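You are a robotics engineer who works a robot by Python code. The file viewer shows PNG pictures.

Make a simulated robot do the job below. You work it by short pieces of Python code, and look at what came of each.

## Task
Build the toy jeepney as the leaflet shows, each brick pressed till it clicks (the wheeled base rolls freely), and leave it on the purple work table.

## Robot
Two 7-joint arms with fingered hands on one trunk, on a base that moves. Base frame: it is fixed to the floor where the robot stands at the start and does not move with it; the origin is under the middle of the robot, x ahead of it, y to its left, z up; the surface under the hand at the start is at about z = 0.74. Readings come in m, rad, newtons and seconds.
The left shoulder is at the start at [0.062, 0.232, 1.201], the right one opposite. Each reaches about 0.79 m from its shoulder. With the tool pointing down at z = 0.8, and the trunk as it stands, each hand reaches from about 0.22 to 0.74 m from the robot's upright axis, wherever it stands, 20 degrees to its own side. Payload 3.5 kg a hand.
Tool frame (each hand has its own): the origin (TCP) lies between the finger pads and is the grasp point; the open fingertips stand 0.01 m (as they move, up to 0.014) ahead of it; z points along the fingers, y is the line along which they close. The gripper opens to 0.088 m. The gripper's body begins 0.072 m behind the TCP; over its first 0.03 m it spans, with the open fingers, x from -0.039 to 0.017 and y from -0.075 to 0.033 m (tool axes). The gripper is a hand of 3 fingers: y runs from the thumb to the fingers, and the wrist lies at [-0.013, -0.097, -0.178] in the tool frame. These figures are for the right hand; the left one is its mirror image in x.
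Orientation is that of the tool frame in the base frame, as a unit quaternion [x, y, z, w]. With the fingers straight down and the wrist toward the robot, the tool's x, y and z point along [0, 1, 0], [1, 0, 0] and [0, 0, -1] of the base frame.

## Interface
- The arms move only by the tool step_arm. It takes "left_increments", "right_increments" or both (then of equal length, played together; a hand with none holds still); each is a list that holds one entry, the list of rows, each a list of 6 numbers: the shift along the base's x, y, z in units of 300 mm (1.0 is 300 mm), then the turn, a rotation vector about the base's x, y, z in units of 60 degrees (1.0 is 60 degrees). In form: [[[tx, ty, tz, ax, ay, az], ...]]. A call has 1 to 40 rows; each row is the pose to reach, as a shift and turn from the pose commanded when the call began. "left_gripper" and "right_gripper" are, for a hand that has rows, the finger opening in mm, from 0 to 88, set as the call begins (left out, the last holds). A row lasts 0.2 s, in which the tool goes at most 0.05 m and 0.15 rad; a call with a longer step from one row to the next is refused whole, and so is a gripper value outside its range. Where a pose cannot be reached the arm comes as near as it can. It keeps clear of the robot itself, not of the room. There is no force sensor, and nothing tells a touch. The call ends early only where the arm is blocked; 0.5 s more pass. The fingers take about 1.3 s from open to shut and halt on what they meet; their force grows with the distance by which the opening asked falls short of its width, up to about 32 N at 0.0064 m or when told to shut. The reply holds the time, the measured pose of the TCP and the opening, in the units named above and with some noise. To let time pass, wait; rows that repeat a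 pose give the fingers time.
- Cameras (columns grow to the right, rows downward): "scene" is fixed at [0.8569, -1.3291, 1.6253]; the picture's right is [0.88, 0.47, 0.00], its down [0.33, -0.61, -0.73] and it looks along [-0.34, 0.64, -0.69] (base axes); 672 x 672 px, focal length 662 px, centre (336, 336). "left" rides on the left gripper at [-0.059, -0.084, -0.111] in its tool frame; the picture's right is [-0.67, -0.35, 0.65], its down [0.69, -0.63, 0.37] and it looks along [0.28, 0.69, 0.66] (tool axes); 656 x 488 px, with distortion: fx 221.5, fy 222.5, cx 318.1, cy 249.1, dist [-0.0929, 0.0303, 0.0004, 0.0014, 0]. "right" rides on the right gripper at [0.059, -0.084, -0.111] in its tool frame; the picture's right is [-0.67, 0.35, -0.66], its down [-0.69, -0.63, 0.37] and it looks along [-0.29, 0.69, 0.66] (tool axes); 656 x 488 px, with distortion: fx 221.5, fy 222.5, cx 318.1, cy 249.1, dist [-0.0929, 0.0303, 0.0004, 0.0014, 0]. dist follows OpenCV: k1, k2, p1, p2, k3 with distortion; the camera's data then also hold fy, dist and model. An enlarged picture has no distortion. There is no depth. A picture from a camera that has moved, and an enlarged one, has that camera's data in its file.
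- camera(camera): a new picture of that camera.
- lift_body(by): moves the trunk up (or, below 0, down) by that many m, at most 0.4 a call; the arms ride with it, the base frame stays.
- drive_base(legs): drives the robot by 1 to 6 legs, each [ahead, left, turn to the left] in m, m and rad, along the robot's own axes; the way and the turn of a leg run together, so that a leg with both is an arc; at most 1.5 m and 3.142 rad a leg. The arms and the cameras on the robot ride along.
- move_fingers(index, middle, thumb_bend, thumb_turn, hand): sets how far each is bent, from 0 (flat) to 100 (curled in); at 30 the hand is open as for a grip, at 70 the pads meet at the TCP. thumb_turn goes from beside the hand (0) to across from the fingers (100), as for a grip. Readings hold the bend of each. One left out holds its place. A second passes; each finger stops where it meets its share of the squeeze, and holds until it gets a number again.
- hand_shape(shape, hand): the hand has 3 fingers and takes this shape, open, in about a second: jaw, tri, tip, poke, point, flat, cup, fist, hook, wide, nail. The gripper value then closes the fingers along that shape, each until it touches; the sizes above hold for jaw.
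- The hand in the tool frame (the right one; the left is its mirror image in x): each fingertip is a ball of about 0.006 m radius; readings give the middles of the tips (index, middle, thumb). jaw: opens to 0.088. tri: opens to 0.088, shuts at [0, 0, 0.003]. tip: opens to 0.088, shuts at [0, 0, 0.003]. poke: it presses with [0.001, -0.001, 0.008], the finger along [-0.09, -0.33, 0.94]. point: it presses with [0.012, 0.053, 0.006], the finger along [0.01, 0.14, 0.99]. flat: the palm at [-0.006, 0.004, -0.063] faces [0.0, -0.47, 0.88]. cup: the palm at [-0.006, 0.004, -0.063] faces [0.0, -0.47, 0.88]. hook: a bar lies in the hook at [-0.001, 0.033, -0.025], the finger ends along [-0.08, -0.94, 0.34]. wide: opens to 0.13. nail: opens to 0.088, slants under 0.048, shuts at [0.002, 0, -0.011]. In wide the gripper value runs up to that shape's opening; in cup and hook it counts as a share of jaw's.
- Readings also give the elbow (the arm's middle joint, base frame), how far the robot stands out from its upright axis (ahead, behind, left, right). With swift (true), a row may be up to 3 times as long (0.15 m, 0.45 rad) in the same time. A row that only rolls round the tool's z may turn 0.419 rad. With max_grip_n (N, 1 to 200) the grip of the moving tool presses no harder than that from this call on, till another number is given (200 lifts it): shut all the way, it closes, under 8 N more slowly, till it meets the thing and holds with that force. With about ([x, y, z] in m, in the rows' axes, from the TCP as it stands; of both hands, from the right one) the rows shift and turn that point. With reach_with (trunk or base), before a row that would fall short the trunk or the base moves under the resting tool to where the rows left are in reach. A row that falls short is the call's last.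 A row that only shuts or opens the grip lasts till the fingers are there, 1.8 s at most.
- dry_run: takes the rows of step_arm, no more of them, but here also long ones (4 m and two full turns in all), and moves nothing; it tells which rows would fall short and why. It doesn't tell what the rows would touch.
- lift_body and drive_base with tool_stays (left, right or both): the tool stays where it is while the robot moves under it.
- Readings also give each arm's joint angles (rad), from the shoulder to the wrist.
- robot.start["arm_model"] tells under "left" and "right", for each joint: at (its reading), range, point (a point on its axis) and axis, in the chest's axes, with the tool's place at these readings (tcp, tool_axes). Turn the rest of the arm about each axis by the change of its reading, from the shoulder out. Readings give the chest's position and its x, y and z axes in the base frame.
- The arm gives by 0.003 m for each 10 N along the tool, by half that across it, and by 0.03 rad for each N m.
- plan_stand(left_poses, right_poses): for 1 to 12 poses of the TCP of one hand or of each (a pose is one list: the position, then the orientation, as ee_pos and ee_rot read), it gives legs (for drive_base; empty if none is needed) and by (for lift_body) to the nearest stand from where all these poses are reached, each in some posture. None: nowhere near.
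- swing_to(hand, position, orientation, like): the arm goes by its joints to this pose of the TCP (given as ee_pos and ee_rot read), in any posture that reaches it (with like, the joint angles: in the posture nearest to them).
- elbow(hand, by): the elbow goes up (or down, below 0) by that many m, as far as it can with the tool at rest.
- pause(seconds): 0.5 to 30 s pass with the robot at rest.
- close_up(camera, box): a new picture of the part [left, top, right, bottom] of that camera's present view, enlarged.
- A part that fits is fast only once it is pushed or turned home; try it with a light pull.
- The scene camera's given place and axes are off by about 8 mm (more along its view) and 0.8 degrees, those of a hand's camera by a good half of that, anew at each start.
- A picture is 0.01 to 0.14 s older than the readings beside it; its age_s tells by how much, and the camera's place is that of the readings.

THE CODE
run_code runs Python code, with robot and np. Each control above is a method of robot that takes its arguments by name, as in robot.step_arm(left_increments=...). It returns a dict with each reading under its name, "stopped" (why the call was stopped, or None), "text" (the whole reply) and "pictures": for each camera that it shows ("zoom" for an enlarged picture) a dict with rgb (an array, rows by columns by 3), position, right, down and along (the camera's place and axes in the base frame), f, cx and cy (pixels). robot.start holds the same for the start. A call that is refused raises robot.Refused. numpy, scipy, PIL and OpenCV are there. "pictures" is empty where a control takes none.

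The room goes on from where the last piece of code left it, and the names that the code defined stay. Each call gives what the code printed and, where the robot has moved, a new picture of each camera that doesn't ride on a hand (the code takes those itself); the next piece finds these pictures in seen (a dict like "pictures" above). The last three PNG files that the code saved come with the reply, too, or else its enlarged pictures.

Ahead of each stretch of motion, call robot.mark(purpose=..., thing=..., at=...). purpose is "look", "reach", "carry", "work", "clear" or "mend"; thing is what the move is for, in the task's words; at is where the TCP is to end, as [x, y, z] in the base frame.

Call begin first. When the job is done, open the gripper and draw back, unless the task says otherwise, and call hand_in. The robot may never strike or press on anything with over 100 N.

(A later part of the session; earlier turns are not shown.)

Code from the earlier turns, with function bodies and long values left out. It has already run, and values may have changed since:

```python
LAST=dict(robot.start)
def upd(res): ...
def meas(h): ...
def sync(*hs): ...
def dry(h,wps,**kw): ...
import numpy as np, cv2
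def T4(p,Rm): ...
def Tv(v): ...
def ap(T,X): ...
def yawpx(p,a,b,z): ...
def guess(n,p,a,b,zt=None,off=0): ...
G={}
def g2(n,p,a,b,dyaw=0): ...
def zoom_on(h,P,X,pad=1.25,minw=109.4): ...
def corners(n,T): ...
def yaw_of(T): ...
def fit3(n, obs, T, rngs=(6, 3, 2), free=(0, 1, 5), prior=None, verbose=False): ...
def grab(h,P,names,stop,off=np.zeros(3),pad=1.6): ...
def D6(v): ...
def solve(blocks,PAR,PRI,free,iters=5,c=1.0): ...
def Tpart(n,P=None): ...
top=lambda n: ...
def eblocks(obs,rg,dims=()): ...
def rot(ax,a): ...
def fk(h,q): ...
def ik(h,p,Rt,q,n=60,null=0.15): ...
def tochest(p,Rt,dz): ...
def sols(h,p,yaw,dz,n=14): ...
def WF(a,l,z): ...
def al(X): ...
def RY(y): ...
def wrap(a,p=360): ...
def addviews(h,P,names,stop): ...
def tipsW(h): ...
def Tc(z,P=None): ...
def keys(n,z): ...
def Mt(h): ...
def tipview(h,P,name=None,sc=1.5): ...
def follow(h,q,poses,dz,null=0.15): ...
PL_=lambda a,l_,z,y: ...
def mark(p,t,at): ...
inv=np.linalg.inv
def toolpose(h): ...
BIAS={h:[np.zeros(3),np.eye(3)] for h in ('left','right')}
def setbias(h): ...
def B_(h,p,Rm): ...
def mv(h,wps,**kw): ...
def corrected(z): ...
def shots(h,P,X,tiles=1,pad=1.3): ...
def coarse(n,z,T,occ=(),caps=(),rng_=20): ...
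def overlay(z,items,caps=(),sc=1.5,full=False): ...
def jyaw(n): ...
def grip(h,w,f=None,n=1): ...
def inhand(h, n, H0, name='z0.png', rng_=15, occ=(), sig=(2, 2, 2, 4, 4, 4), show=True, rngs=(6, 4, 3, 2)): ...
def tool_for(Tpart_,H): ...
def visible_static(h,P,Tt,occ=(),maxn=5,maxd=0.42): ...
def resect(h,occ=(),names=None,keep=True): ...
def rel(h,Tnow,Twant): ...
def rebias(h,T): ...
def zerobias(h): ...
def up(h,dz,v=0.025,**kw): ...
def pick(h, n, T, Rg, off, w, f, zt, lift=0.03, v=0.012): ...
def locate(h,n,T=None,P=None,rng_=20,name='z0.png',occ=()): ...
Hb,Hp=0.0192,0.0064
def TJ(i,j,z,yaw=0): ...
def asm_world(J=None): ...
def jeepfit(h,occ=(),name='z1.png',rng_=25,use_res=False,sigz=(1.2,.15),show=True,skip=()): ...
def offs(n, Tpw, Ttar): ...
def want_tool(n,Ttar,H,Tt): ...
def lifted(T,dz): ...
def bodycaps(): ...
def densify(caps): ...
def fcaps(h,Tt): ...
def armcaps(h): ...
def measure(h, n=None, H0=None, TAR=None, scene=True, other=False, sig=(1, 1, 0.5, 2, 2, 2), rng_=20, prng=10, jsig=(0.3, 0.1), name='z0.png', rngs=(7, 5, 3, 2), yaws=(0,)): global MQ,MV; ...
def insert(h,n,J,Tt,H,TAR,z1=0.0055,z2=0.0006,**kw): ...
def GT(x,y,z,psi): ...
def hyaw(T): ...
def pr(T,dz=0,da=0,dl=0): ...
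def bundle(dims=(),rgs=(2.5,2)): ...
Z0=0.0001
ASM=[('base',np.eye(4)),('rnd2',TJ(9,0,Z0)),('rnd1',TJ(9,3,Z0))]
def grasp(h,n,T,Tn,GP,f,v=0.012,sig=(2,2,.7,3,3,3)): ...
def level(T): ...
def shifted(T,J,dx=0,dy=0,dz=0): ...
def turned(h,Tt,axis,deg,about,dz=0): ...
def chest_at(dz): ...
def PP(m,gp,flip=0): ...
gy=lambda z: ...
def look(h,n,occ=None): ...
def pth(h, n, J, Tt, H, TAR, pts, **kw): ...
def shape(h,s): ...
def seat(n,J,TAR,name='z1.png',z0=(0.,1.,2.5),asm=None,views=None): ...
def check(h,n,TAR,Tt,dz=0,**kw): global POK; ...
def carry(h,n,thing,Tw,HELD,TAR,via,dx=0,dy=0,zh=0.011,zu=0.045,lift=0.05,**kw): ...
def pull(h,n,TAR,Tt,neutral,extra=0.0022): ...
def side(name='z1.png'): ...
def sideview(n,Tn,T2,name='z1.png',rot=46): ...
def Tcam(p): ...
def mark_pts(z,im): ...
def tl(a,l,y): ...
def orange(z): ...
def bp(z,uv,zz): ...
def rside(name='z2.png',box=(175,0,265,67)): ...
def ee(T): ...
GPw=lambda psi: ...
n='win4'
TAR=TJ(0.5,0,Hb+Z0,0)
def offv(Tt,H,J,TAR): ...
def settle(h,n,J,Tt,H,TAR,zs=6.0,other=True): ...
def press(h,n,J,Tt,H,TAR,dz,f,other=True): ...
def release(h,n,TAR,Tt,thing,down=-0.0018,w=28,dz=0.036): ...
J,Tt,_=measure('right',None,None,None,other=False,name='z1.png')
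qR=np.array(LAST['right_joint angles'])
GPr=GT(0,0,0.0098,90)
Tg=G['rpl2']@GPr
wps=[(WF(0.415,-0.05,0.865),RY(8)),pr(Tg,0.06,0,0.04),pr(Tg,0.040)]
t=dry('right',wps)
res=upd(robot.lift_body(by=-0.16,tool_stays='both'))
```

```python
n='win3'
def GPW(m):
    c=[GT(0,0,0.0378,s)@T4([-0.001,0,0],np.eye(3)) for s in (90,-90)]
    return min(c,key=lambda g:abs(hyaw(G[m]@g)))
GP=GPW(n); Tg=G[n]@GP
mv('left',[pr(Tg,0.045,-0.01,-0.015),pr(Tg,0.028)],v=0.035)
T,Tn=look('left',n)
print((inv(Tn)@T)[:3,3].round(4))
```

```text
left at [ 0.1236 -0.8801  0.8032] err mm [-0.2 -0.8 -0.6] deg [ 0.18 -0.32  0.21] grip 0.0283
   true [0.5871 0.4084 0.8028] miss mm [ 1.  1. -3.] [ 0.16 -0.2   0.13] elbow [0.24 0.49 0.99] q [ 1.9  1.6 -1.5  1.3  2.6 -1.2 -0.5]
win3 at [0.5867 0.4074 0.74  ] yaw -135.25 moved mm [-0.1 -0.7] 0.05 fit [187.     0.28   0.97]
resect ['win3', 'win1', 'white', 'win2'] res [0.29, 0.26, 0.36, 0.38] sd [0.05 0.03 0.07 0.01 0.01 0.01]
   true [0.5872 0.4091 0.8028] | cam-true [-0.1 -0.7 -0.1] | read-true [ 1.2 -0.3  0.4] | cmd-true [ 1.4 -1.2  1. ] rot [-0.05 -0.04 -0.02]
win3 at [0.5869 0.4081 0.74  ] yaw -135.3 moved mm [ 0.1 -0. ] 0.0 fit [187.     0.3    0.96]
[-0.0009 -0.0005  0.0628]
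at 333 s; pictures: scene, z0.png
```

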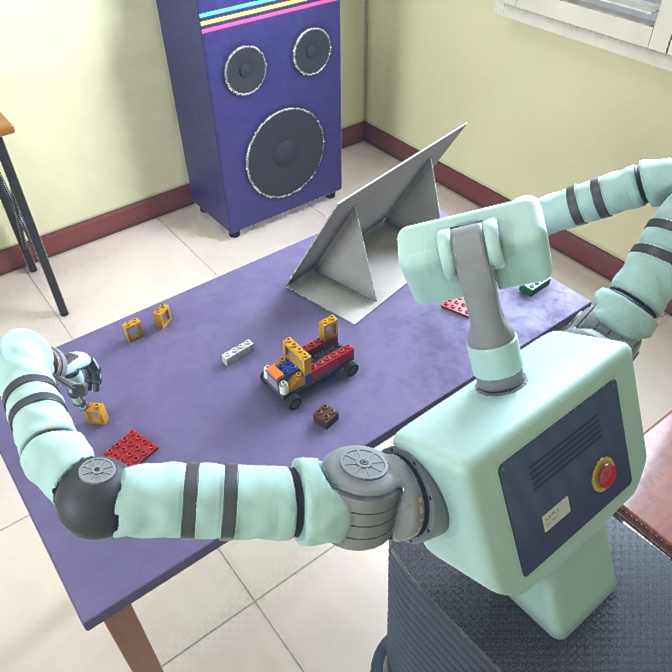

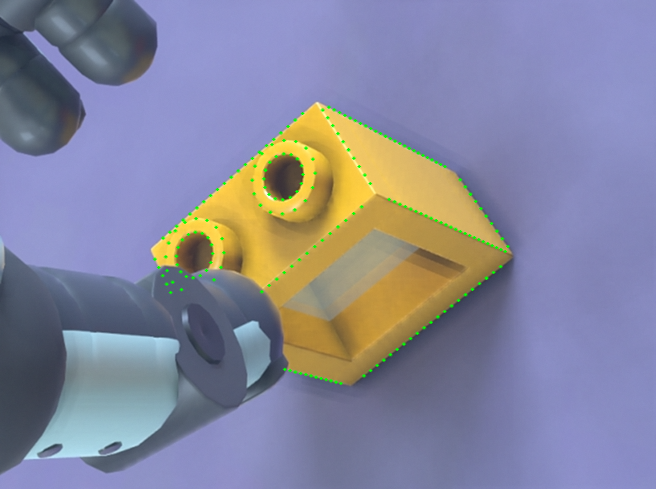

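```python
def pickTAR(i,j,z,HELD,want=0):
    return min([TJ(i,j,z,y) for y in (0,180)],key=lambda T_:abs(wrap(hyaw(G['base']@T_@inv(HELD))-want)))
Tw,HELD=grasp('left',n,T,Tn,GP,10)
print('tips in part',(ap(inv(HELD),np.array(LAST['left_fingertips']))*1e3).round(1))
assert 0.006<LAST['left_grip_width']<0.016
TAR=pickTAR(3.5,0,Hb+Z0,HELD)
via=[(WF(0.50,0.17,0.882),RY(-15))]
J,Tt,H=carry('left',n,'window',Tw,HELD,TAR,via,dx=0,dy=0,zh=0.010,zu=0.056,lift=0.03,other=True)
print('tips in part',(ap(inv(H),np.array(LAST['left_fingertips']))*1e3).round(1))
```

```text
left at [ 0.125  -0.8782  0.7775] err mm [-0.4 -0.1 -1.2] deg [ 0.11 -0.24  0.21] grip 0.0283
grip 0.0092 tips [[-0.0051, 0.0107, 0.0048], [0.0095, 0.0115, 0.0037], [0.0006, -0.0122, 0.0027]] bend [65.0, 65.0, 65.0, 100.0] t 336.0
win3 in hand: change mm/deg [ 0.09  0.17 -0.86  2.33 -0.45  0.78] sd [0.05 0.08 0.14 0.07 0.05 0.08] fit 156 0.26 0.96
tips in part [[  6.2  10.1  32.5]
 [ -8.4  10.6  33.7]
 [  0.8 -13.   33.7]]
place yaw 1.0
left at [ 0.3812 -0.5917  0.835 ] err mm [-0.3  0.8 -0.9] deg [-0.07 -0.25 -0.06] grip 0.0076
   true [0.4656 0.0412 0.8362] miss mm [ 3.2 -1.  -1.7] [ 0.14 -0.14 -0.13] elbow [0.32 0.33 1.1 ] q [ 2.6  1.  -1.8  2.1  1.8 -1.5  2.2]
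jeep [0.4396 0.0591 0.7714] yaw 90.26 moved [ 0.33 -0.27 -0.29  0.    0.07  0.01] q [0.83 0.8 ] |  lj:1215/1260,0.43 lj:1383/1438,0.40 lj:926/972,0.39 lp:148/158,0.20 sj:1543/1629,0.36 sp:163/176,0.24
   tool [0.465  0.0423 0.8355] cmd-true [-0.06  0.5   0.39] cmd-read [-0.61  0.66  0.91]
   in hand [ 0.86 -1.05 36.99] change [ 0.05 -0.55  0.07 -0.32 -0.39 -0.73] sd [0.03 0.05 0.08 0.05 0.05 0.07]
   >> win3 off mm [-0.02  1.73  7.84] deg [ 0.37 -0.63  0.57]
tips in part [[  6.6   9.9  33. ]
 [ -9.2  10.   34.2]
 [  1.1 -13.1  33.4]]
at 341 s; pictures: scene, z0.png, z1.png
```

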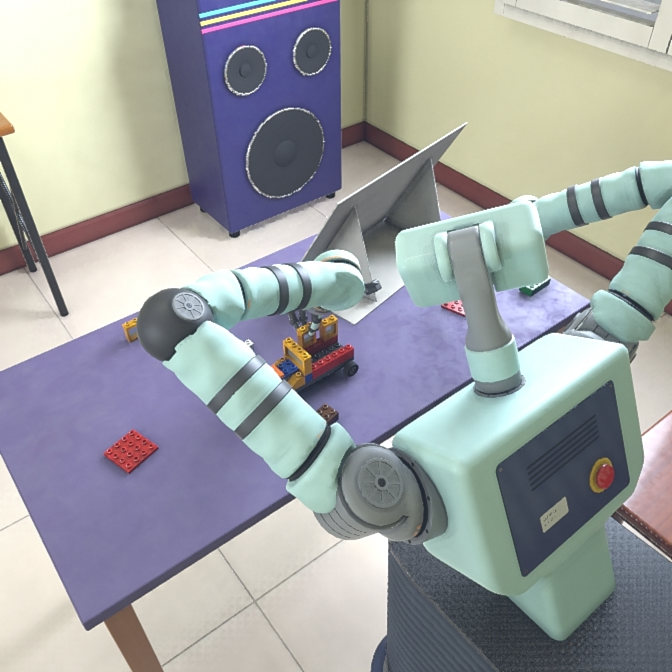

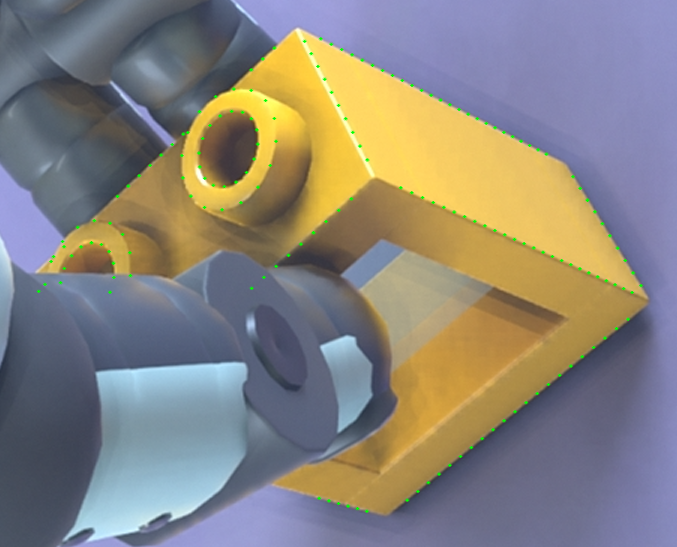

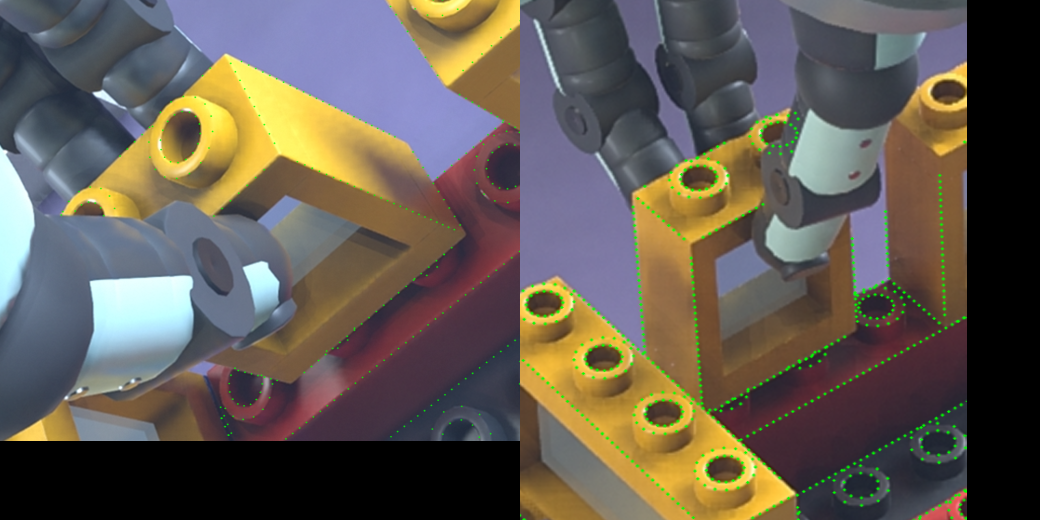

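```python
J,Tt,H=settle('left',n,J,Tt,H,TAR,zs=6.2,other=False)
```

```text
grip 0.0076 q [ 2.58  0.96 -1.75  2.14  1.78 -1.55  2.23]
jeep [0.4396 0.0593 0.7714] yaw 90.25 moved [-0.03  0.13 -0.3  -0.01  0.08 -0.01] q [0.82 0.84] |  lj:1159/1213,0.45 lj:1331/1403,0.38 lj:911/959,0.42 lp:152/164,0.18 sj:1493/1568,0.34 sp:150/159,0.18
   tool [0.4641 0.0417 0.8329] cmd-true [-0.68  0.64  1.39] cmd-read [-1.79 -0.29  0.86]
   in hand [ 0.87 -1.05 37.04] change [ 0.    0.01  0.05  0.01  0.04 -0.11] sd [0.03 0.04 0.07 0.05 0.05 0.07]
   >> win3 off mm [0.16 0.79 5.16] deg [0.2  0.2  0.13]
grip 0.0075 q [ 2.58  0.96 -1.75  2.14  1.78 -1.55  2.24]
jeep [0.4394 0.0591 0.7715] yaw 90.28 moved [-0.14 -0.17 -0.23 -0.01  0.08  0.02] q [0.84 0.81] |  lj:1138/1177,0.43 lj:1297/1349,0.38 lj:880/918,0.39 lp:150/169,0.23 sj:1466/1548,0.31 sp:151/168,0.25
   tool [0.4624 0.0419 0.8308] cmd-true [0.34 0.75 0.07] cmd-read [ 0.3   1.18 -0.49]
   in hand [ 0.96 -0.18 36.7 ] change [ 0.04  0.39 -0.35 -1.45  0.14  0.23] sd [0.03 0.05 0.07 0.05 0.05 0.07]
   >> win3 off mm [-0.05 -0.1   3.42] deg [ 1.35  0.01 -0.09]
at 343 s; pictures: scene, z0.png, z1.png
```

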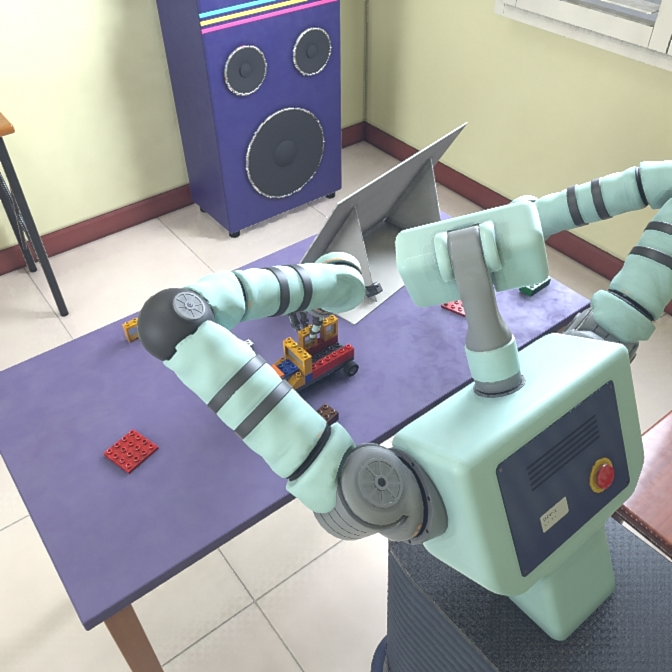

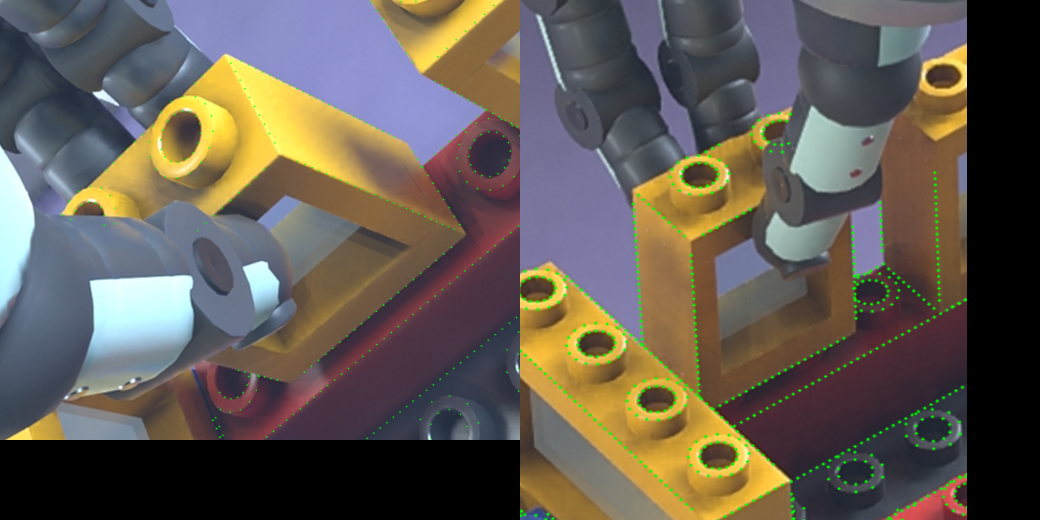

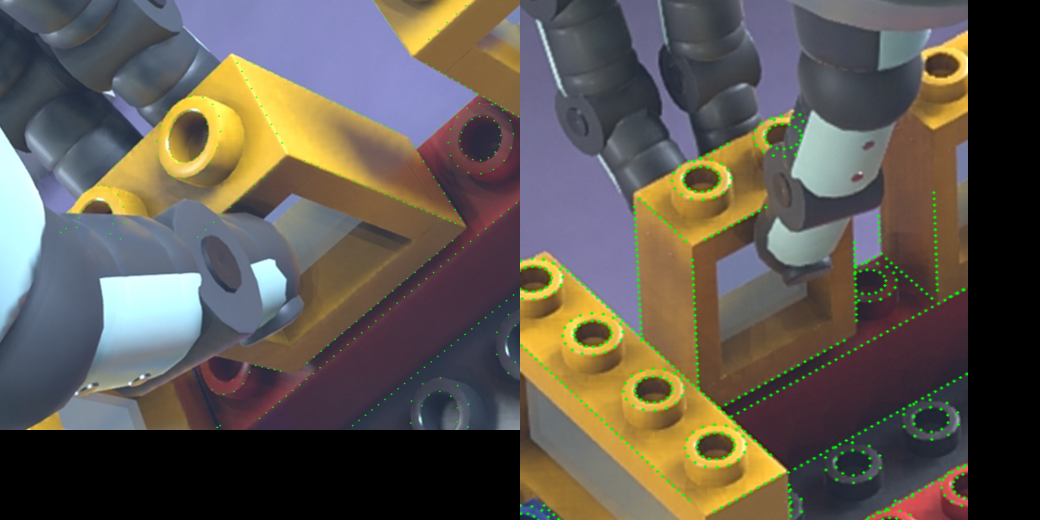

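```python
mark('work','window',Tt[:3,3]-[0,0,0.003])
J,Tt,H=press('left',n,J,Tt,H,TAR,-0.008,18,other=False)
o=offv(Tt,H,J,TAR); assert o[2]<0.35,o
J,Tt,H=pull('left',n,TAR,Tt,0.0007,extra=0.0042)
```

```text
left at [ 0.3838 -0.5917  0.8268] err mm [0.8 1.4 3.9] deg [ 0.23  0.31 -0.07] grip 0.0076
jeep [0.4401 0.0583 0.7703] yaw 90.23 moved [ 0.71 -0.78 -1.39 -0.07  0.14 -0.05] q [0.85 0.8 ] |  lj:1132/1169,0.43 lj:1215/1264,0.38 lj:790/827,0.38 lp:145/163,0.26 sj:1478/1556,0.31 sp:148/161,0.22
   tool [0.4635 0.041  0.8251] cmd-true [-0.12  1.6  -2.15] cmd-read [ 0.17  1.54 -3.88]
   in hand [ 1.16 -0.08 35.35] change [-0.44 -0.55  0.24 -0.25  0.01 -0.32] sd [0.03 0.05 0.07 0.05 0.05 0.07]
   SEAT win3 z 0.18 xy [-0.06 -0.06] tilt [ 0.39 -0.02  0.15] corners [0.12 0.23 0.13 0.24] fit 259 289 0.23
left at [ 0.3828 -0.5922  0.8288] err mm [-0.2  0.9 -1.2] deg [ 0.17 -0.01  0.09] grip 0.0073
jeep [0.44   0.0593 0.7706] yaw 90.38 moved [-0.14  1.03 -1.07 -0.02  0.07  0.15] q [0.85 0.27] |  lj:1117/1156,0.42 lj:1264/1317,0.37 lj:853/898,0.41 lp:61/135,0.84 sj:1494/1574,0.29 sp:138/146,0.25
   tool [0.4634 0.0421 0.8267] cmd-true [-0.08  0.51  3.24] cmd-read [-0.56  0.69  1.17]
   in hand [ 0.38  0.89 38.  ] change [ 1.51  0.02  1.06 -0.1   0.52 -0.23] sd [0.05 0.06 0.08 0.1  0.09 0.13]
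   SEAT win3 z 0.26 xy [-0.06 -0.09] tilt [ 0.47 -0.01  0.23] corners [0.19 0.32 0.2  0.33] fit 252 290 0.31
at 345 s; pictures: scene, z0.png, z1.png
```

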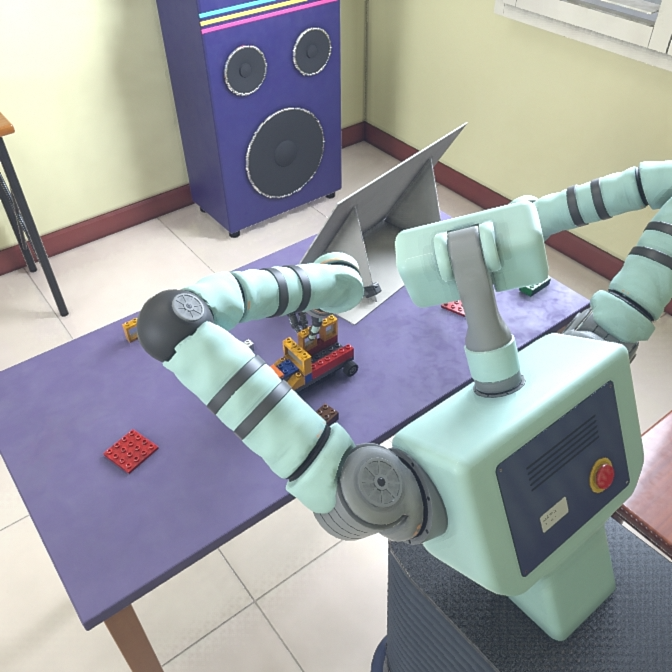

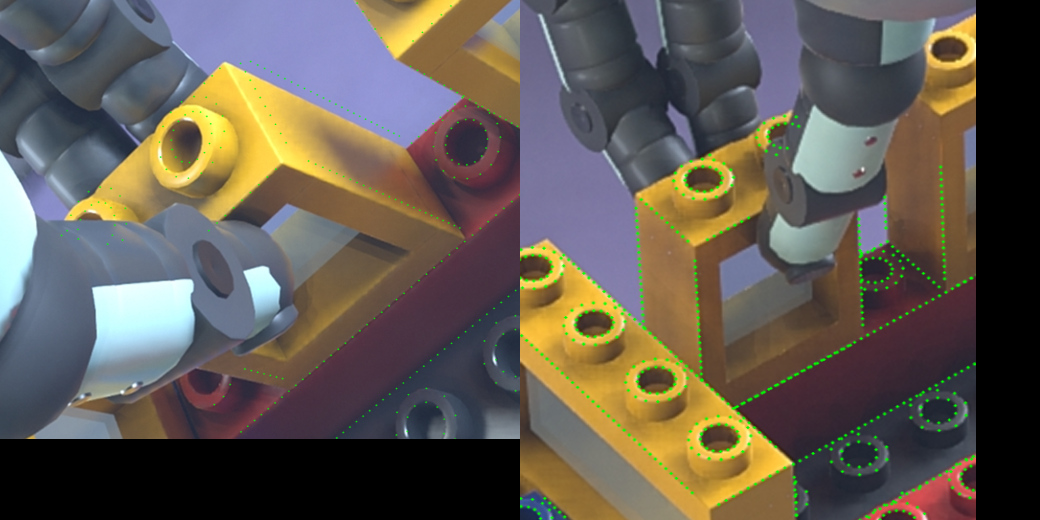

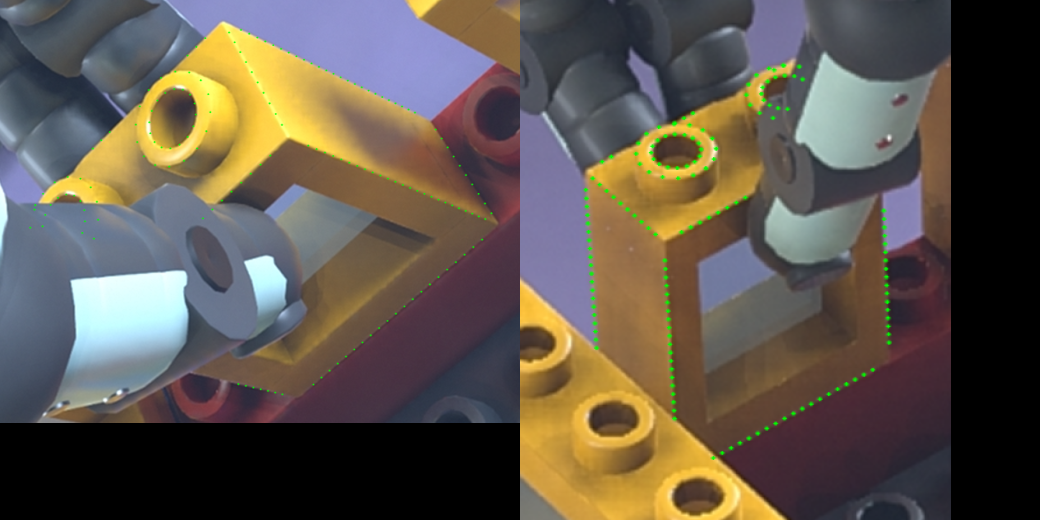

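```python
up('left',0.0018,v=0.005,ease=False)
J,Tt,H=check('left',n,TAR,Tt,jsig=(2,3))
```

```text
left at [ 0.3823 -0.594   0.8308] err mm [-0.7 -0.9 -1. ] deg [ 0.26  0.05 -0.07] grip 0.0073
jeep [0.4407 0.0585 0.7721] yaw 91.31 moved [ 0.68 -0.87  0.38 -0.77 -1.17  0.93] q [0.85 0.78] |  lj:1122/1161,0.42 lj:1244/1303,0.41 lj:843/885,0.39 lp:139/165,0.25 sj:1503/1591,0.30 sp:142/152,0.24
   tool [0.4634 0.0423 0.829 ] cmd-true [-0.07  0.29  2.72] cmd-read [-0.31 -1.16  0.97]
   in hand [ 0.69  0.42 36.79] change [ 1.42 -1.17 -1.98 -1.17 -0.67 -1.18] sd [0.03 0.05 0.08 0.05 0.05 0.07]
   SEAT win3 z 0.21 xy [-0.07 -0.04] tilt [-0.01  0.01  0.08] corners [0.22 0.21 0.21 0.21] fit 252 280 0.24
at 345 s; pictures: scene, z0.png, z1.png
```

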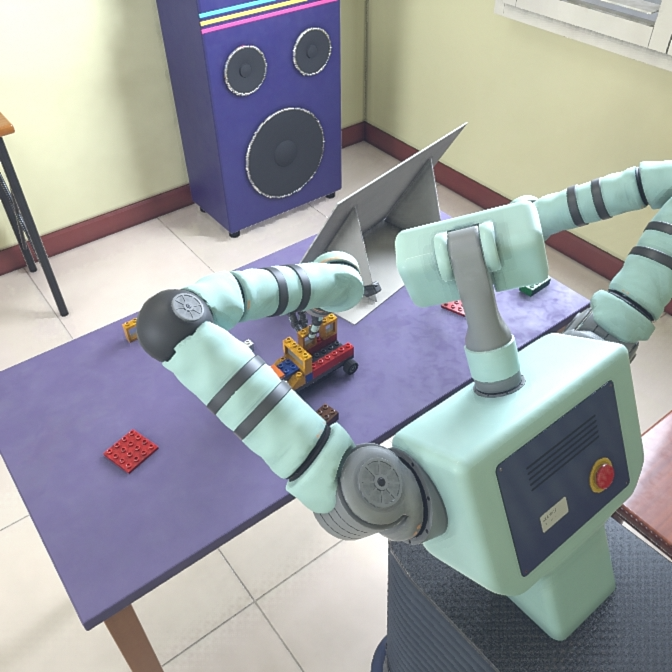

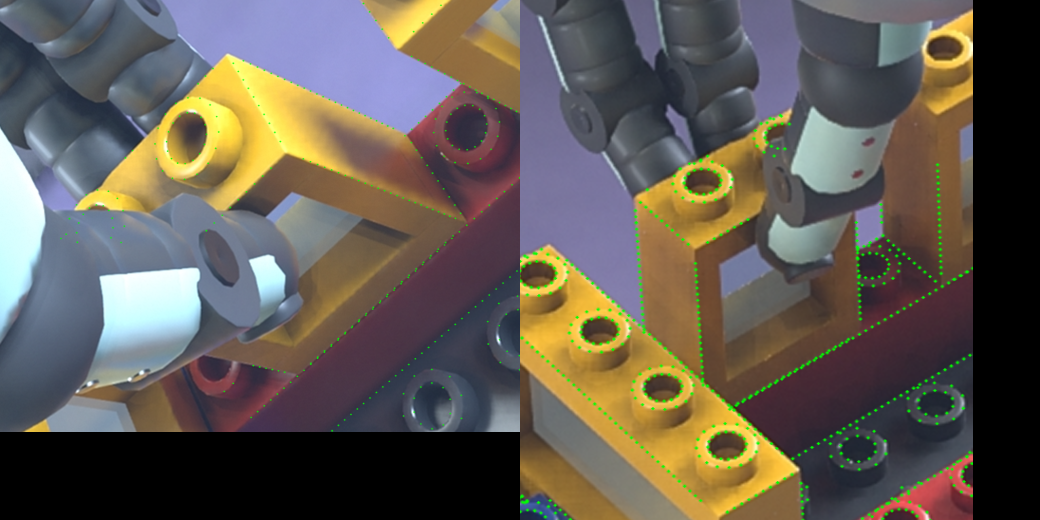

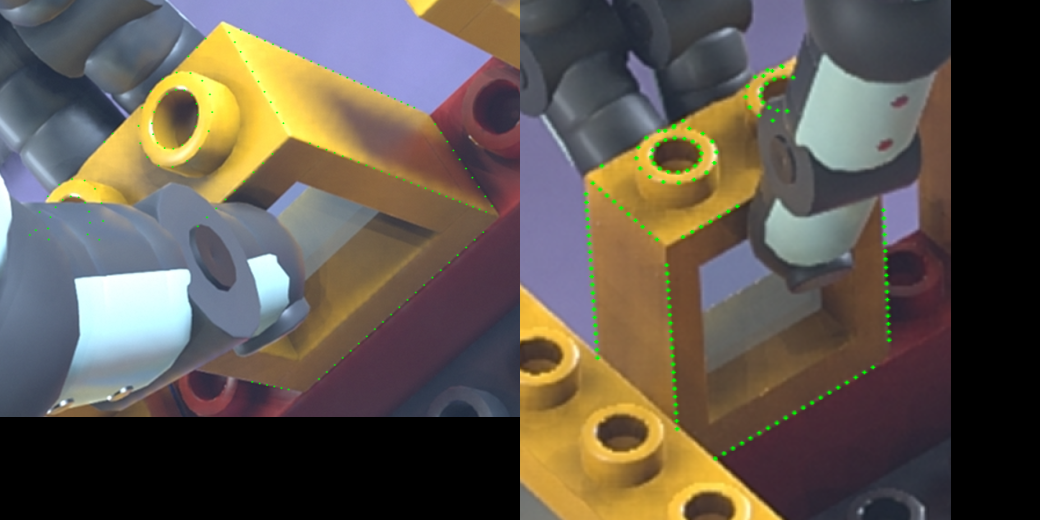

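```python
release('left',n,TAR,Tt,'window',down=-0.0025,dz=0.038)
J,Tt,_=measure('left',None,None,None,other=False,name='z1.png')
BIAS['left'][0]=np.array([0,0,0.0005])
n='win2'; GP=GPW(n); Tg=G[n]@GP
wps=[(WF(0.53,0.10,0.868),RY(5)),pr(Tg,0.05,-0.03,-0.01),pr(Tg,0.028)]
t=dry('left',wps+[pr(Tg)]); assert 'every' in t,t
mark('reach','window',Tg[:3,3])
mv('left',wps,v=0.035)
T,Tn=look('left',n)
print((inv(Tn)@T)[:3,3].round(4))
```

```text
left at [ 0.3822 -0.5942  0.8284] err mm [-0.8 -1.1 -0.9] deg [ 0.26  0.05 -0.07] grip 0.0069
grip 0.0252 tips [[-0.0052, 0.0201, 0.0036], [0.009, 0.0204, 0.0028], [0.0002, -0.0212, 0.0031]] bend [57.0, 58.0, 58.0, 100.0] t 347.2
left at [ 0.3814 -0.5938  0.8687] err mm [-1.6 -0.7  1.4] deg [0.26 0.06 0.09] grip 0.0253
jeep [0.4395 0.0602 0.7715] yaw 90.34 moved [-1.2   1.76 -0.21 -0.    0.06 -0.96] q [0.83 1.  ] |  lj:1399/1455,0.44 lj:1724/1816,0.38 lj:1148/1223,0.38 sj:1750/1826,0.32
   tool [0.4629 0.0426 0.867 ] cmd-true [0.41 0.03 0.27] cmd-read [-1.21 -1.33 -1.43]
left at [ 0.0601 -0.6241  0.8062] err mm [-1.5  0.4 -0.1] deg [-0.24 -0.1  -0.2 ] grip 0.0253
   true [0.7463 0.1972 0.8056] miss mm [ 0.1 -1.2 -0.2] [-0.29 -0.01 -0.19] elbow [0.39 0.26 0.99] q [ 2.2  0.7 -1.7  0.7  1.8 -1.4  1.5]
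win2 at [0.7455 0.1993 0.74  ] yaw -59.93 moved mm [-0.2  0. ] -0.75 fit [171.     0.26   0.89]
resect ['win2'] res [0.22] sd [0.23 0.22 0.12 0.06 0.06 0.07]
   true [0.7464 0.1969 0.8059] | cam-true [-0.   0.2 -0.3] | read-true [1.5 1.7 0.3] | cmd-true [-0.1  1.5  0.4] rot [0.02 0.13 0.37]
win2 at [0.7458 0.1992 0.74  ] yaw -59.56 moved mm [-0.  0.] -0.38 fit [174.     0.28   0.88]
[ 0.0023 -0.0007  0.0659]
at 352 s; pictures: scene, z1.png, z0.png
```

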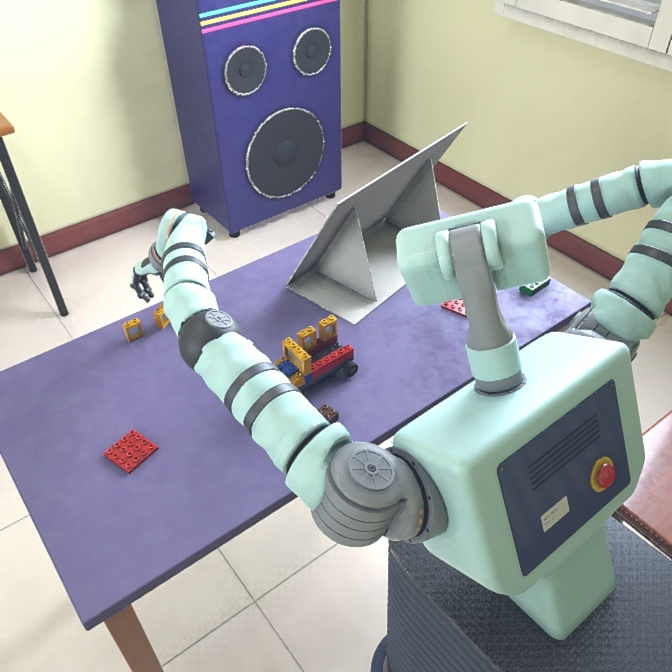

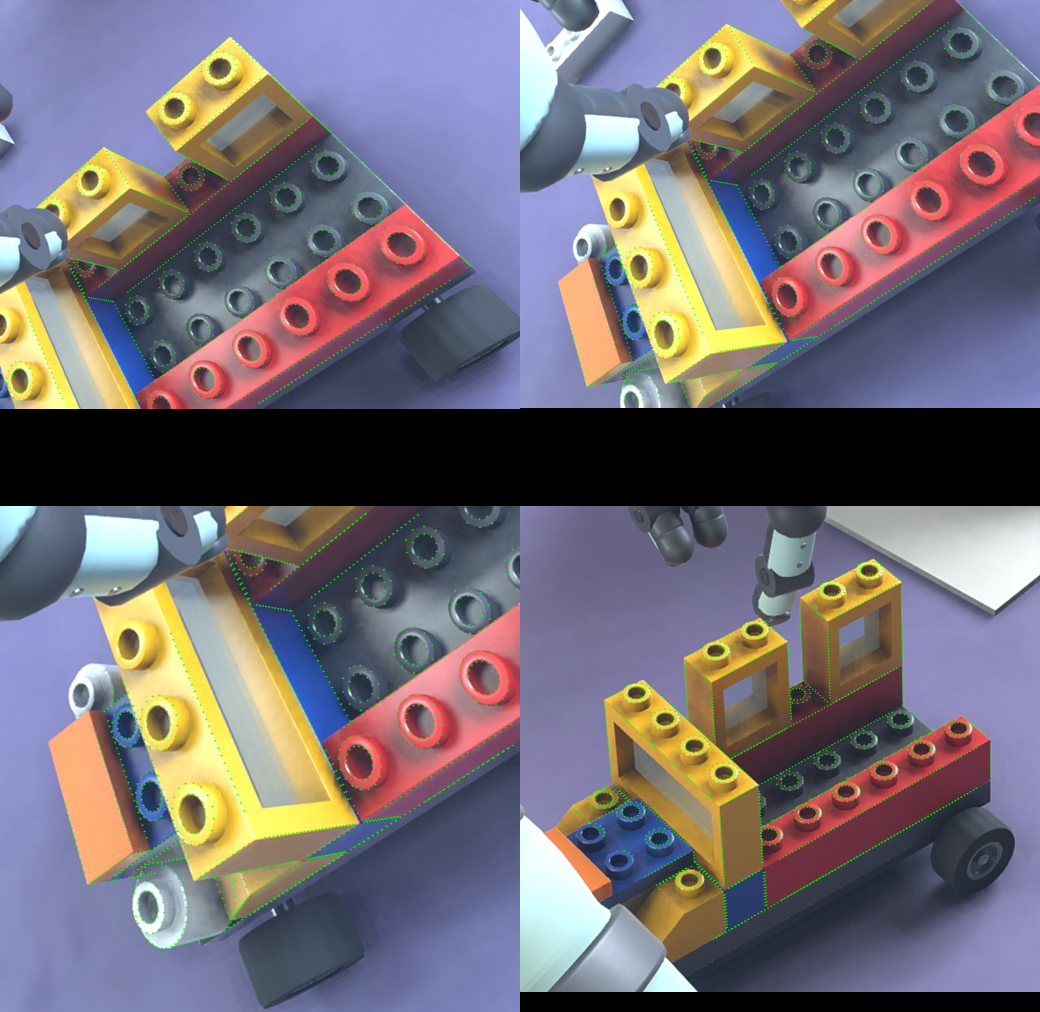

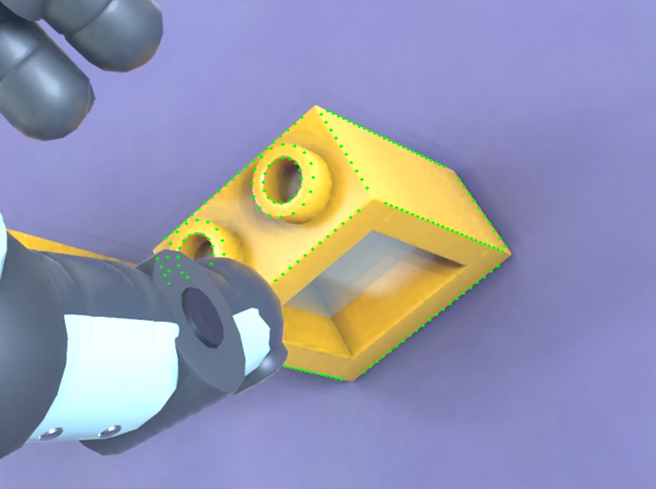

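```python
Tw,HELD=grasp('left',n,T,Tn,GP,10)
print('tips in part',(ap(inv(HELD),np.array(LAST['left_fingertips']))*1e3).round(1))
assert 0.006<LAST['left_grip_width']<0.016
TAR=pickTAR(0.5,3,Hb+Z0,HELD)
via=[(WF(0.58,0.10,0.884),RY(15))]
J,Tt,H=carry('left',n,'window',Tw,HELD,TAR,via,dx=0,dy=0,zh=0.010,zu=0.057,lift=0.035,other=True)
print('tips in part',(ap(inv(H),np.array(LAST['left_fingertips']))*1e3).round(1))
```

```text
left at [ 0.0605 -0.6252  0.7775] err mm [-0.6  0.7 -0.7] deg [ 0.07 -0.18 -0.12] grip 0.0253
grip 0.01 tips [[-0.0041, 0.0115, 0.0037], [0.0091, 0.0123, 0.0026], [0.0001, -0.0124, 0.0029]] bend [65.0, 64.0, 66.0, 100.0] t 354.3
win2 in hand: change mm/deg [-0.74  0.99 -1.07 -0.12  0.23  2.18] sd [0.05 0.09 0.14 0.07 0.06 0.08] fit 156 0.26 0.92
tips in part [[  3.9  10.7  33. ]
 [ -9.3  11.   34.1]
 [  0.6 -13.3  33.9]]
place yaw 2.5
left at [ 0.4451 -0.5679  0.8381] err mm [-0.9  1.3 -0.1] deg [ 0.03 -0.09  0.2 ] grip 0.0097
   true [ 0.4169 -0.0036  0.8374] miss mm [ 2.   0.5 -0.3] [ 0.15 -0.02  0.23] elbow [0.32 0.28 1.11] q [ 2.6  0.8 -1.7  2.1  1.9 -1.6  2.4]
jeep [0.4394 0.0604 0.7716] yaw 90.37 moved [-0.07  0.16 -0.12 -0.05  0.3   0.03] q [0.8  0.81] |  lj:454/528,0.29 lj:246/308,0.25 lj:69/69,0.24 lp:169/183,0.21 sj:917/970,0.30 sp:174/189,0.27
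   tool [ 0.4156 -0.0049  0.8375] cmd-true [-0.74  0.74  0.72] cmd-read [-1.33  0.84  0.13]
   in hand [ 0.39  0.79 36.53] change [-0.26  0.06 -0.19  0.91  0.97 -0.49] sd [0.04 0.06 0.09 0.06 0.05 0.07]
   >> win2 off mm [0.9  0.47 9.92] deg [-0.5   0.93  0.76]
tips in part [[  3.5  10.4  33.1]
 [ -9.7  10.8  33.9]
 [ -0.  -13.7  33.4]]
at 359 s; pictures: scene, z0.png, z1.png
```

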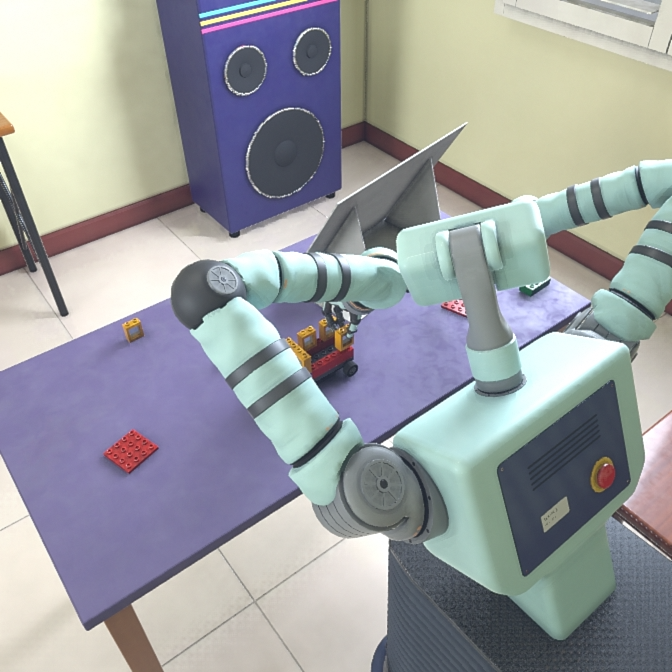

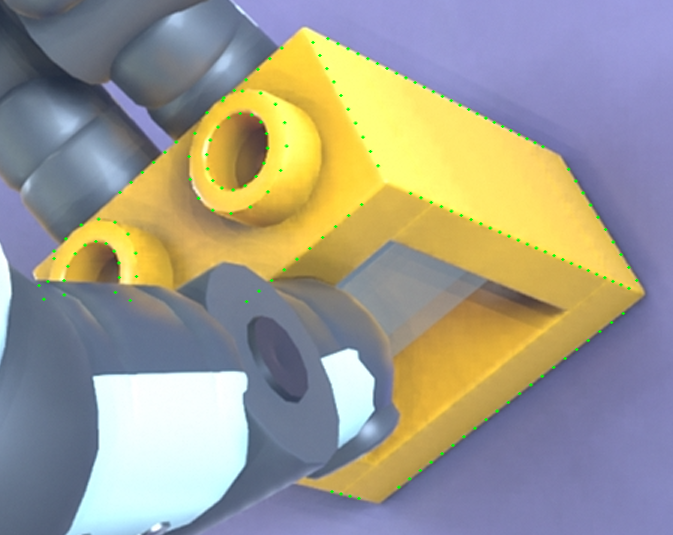

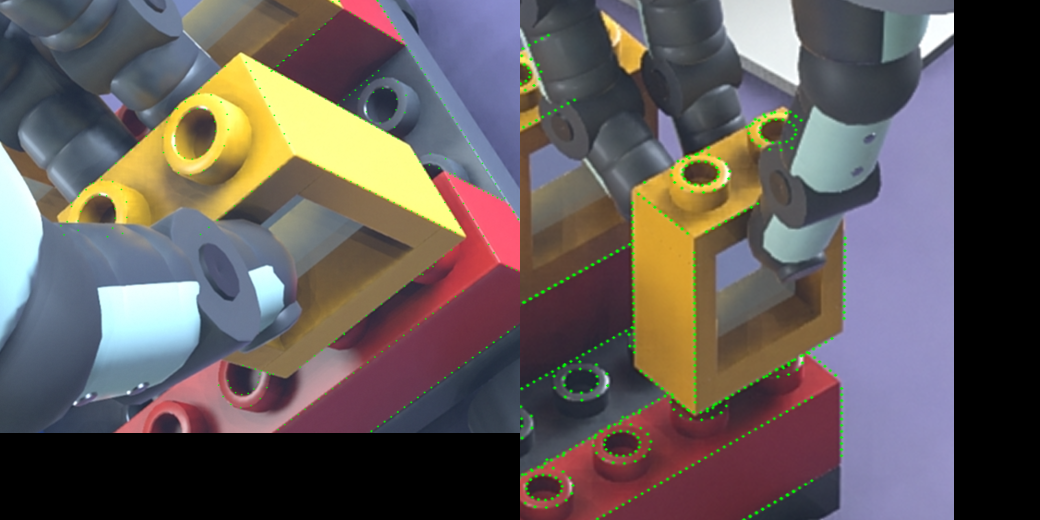

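```python
J,Tt,H=settle('left',n,J,Tt,H,TAR,zs=6.2,other=False)
```

```text
grip 0.0097 q [ 2.62  0.83 -1.69  2.17  1.89 -1.61  2.45]
jeep [0.4396 0.0602 0.7715] yaw 90.31 moved [ 0.17 -0.15 -0.23 -0.02  0.08 -0.06] q [0.73 0.82] |  lj:426/512,0.25 lj:200/275,0.16 lj:29/35,0.09 lp:160/175,0.30 sj:1017/1064,0.27 sp:177/185,0.20
   tool [ 0.4137 -0.0029  0.8344] cmd-true [0.41 0.31 0.09] cmd-read [-0.7  -0.52 -0.5 ]
   in hand [ 0.37  0.73 36.47] change [-0.01 -0.06 -0.06 -0.02 -0.02 -0.09] sd [0.04 0.06 0.09 0.06 0.05 0.07]
   >> win2 off mm [-0.59 -1.3   7.12] deg [-0.35  0.01 -0.16]
grip 0.0096 q [ 2.62  0.82 -1.7   2.18  1.86 -1.61  2.47]
jeep [0.4395 0.0595 0.7716] yaw 90.32 moved [-0.05 -0.77 -0.14 -0.02  0.12  0.01] q [0.76 0.85] |  lj:421/502,0.24 lj:188/261,0.15 lj:31/33,0.09 lp:165/172,0.30 sj:965/1008,0.26 sp:180/192,0.23
   tool [ 0.4137 -0.0039  0.8306] cmd-true [ 1.42  0.73 -1.38] cmd-read [ 0.64  0.31 -2.23]
   in hand [ 0.3   0.77 35.51] change [-0.03 -0.06 -0.96 -0.3  -0.13 -0.1 ] sd [0.04 0.06 0.09 0.06 0.05 0.07]
   >> win2 off mm [-0.39 -0.72  4.13] deg [ 0.75 -0.   -0.07]
at 361 s; pictures: scene, z0.png, z1.png
```

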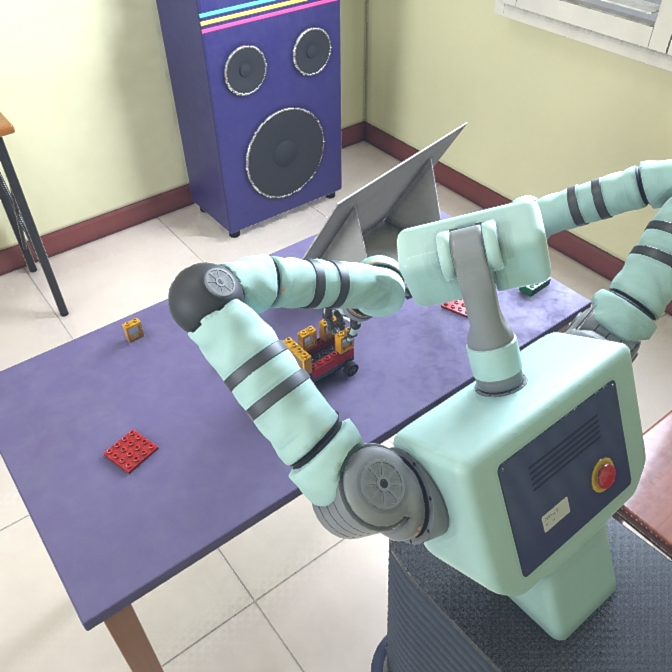

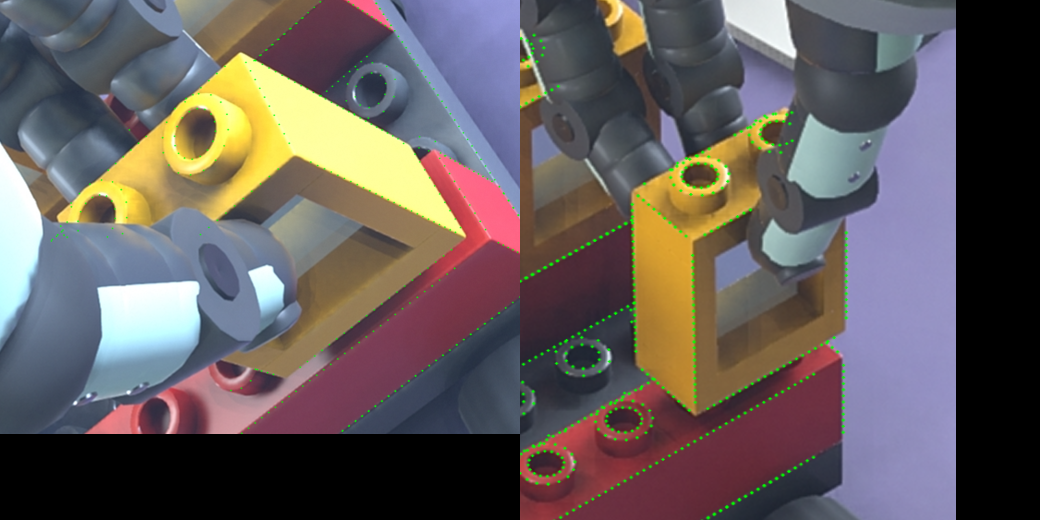

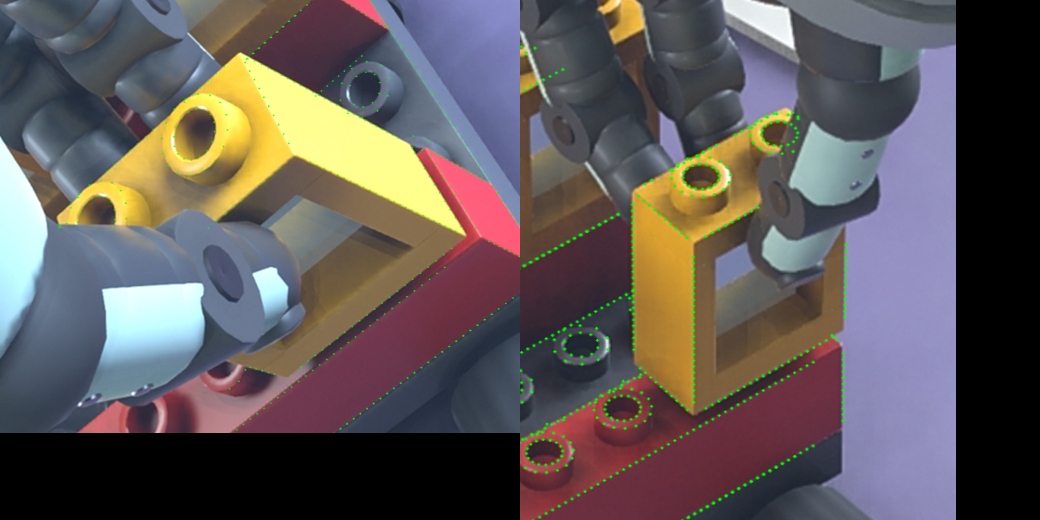

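```python
pth('left',n,J,Tt,H,TAR,[(0,0.15,5.3,0,0,0,3),(0,0.15,3.9,0,0,0,2)])
J,Tt,H=measure('left',n,H,TAR,name='z1.png',sig=(1,1,1,2,2,2))
```

```text
grip 0.0096 q [ 2.61  0.82 -1.7   2.17  1.87 -1.61  2.45]
jeep [0.4395 0.0596 0.7715] yaw 90.33 moved [-0.    0.1  -0.21 -0.02  0.1   0.01] q [0.72 0.77] |  lj:410/510,0.25 lj:195/281,0.17 lj:28/40,0.10 lp:155/181,0.25 sj:992/1035,0.29 sp:164/172,0.18
   tool [ 0.4159 -0.0041  0.8296] cmd-true [ 0.62  0.49 -0.61] cmd-read [-0.18 -0.88 -1.05]
   in hand [ 0.18 -0.07 35.81] change [ 0.1  -0.25  0.31  1.79 -0.69  0.53] sd [0.03 0.06 0.09 0.06 0.05 0.07]
   >> win2 off mm [0.02 0.12 2.91] deg [-1.77 -0.74 -0.62]
at 363 s; pictures: scene, z1.png
```

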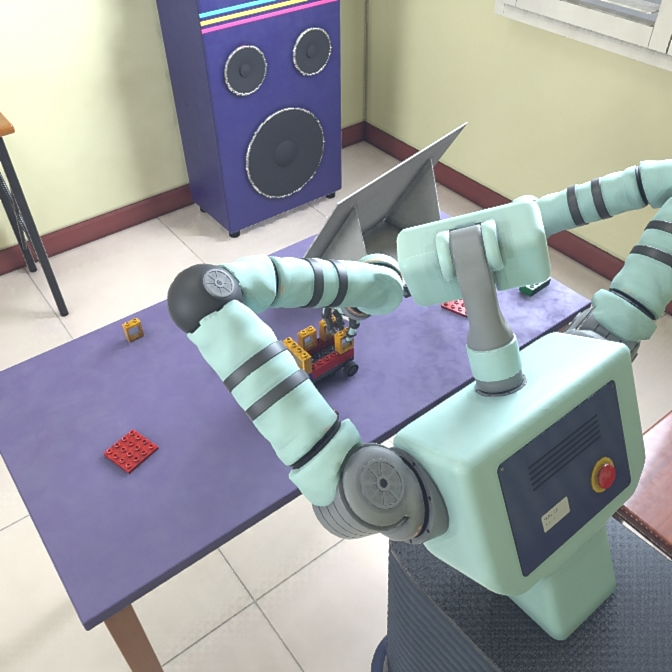

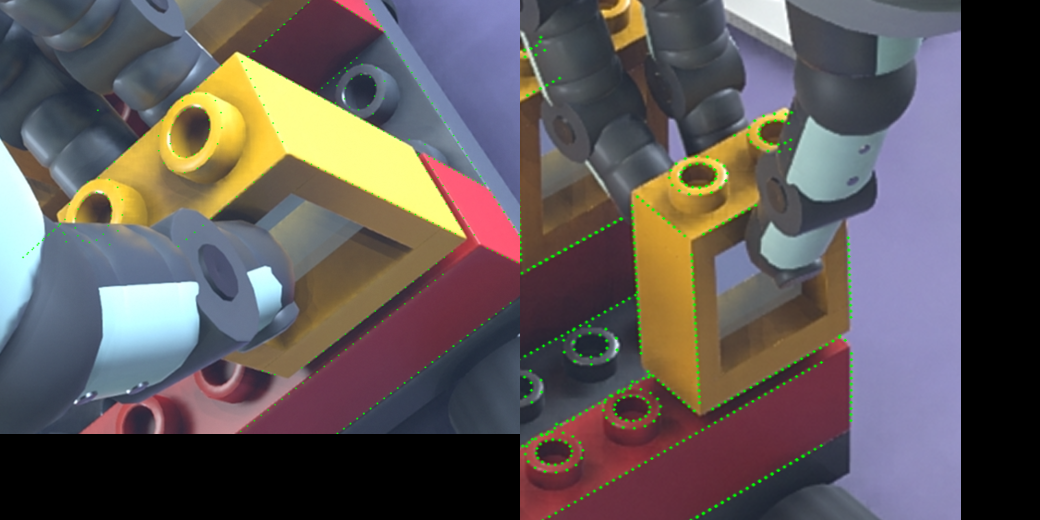

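```python
mark('work','window',Tt[:3,3]-[0,0,0.003])
J,Tt,H=press('left',n,J,Tt,H,TAR,-0.0075,18,other=False)
o=offv(Tt,H,J,TAR); assert o[2]<0.35,o
J,Tt,H=pull('left',n,TAR,Tt,0.0007,extra=0.0052)
```

```text
left at [ 0.4451 -0.5701  0.8203] err mm [ 0.  -1.  -1.1] deg [ 0.16 -0.25 -0.19] grip 0.0083
jeep [0.4398 0.0604 0.7745] yaw 89.21 moved [ 0.31  0.78  2.81 -1.88  2.32 -1.16] q [0.68 0.1 ] |  lj:364/486,0.28 lj:172/279,0.18 lj:11/16,0.11 lp:19/143,0.58 sj:938/987,0.25 sp:57/135,0.60
   tool [ 0.4154 -0.0046  0.8201] cmd-true [0.37 0.66 1.31] cmd-read [ 0.41 -0.95  1.15]
   in hand [ 0.12  3.57 28.26] change [-0.28  0.86 -2.   -1.77  0.24 -0.63] sd [0.05 0.07 0.12 0.14 0.07 0.19]
   SEAT win2 z 0.65 xy [0.04 0.18] tilt [-1.59 -0.17 -0.19] corners [0.82 0.38 0.92 0.47] fit 121 201 0.52
Traceback (most recent call last):
  File "code197", line 4, in <module>
    o=offv(Tt,H,J,TAR); assert o[2]<0.35,o
                               ^^^^^^^^^
AssertionError: [ 0.03936524  0.18452487  0.64774937 -1.58741346 -0.16614535 -0.1870331 ]
at 365 s; pictures: scene, z0.png, z1.png
```

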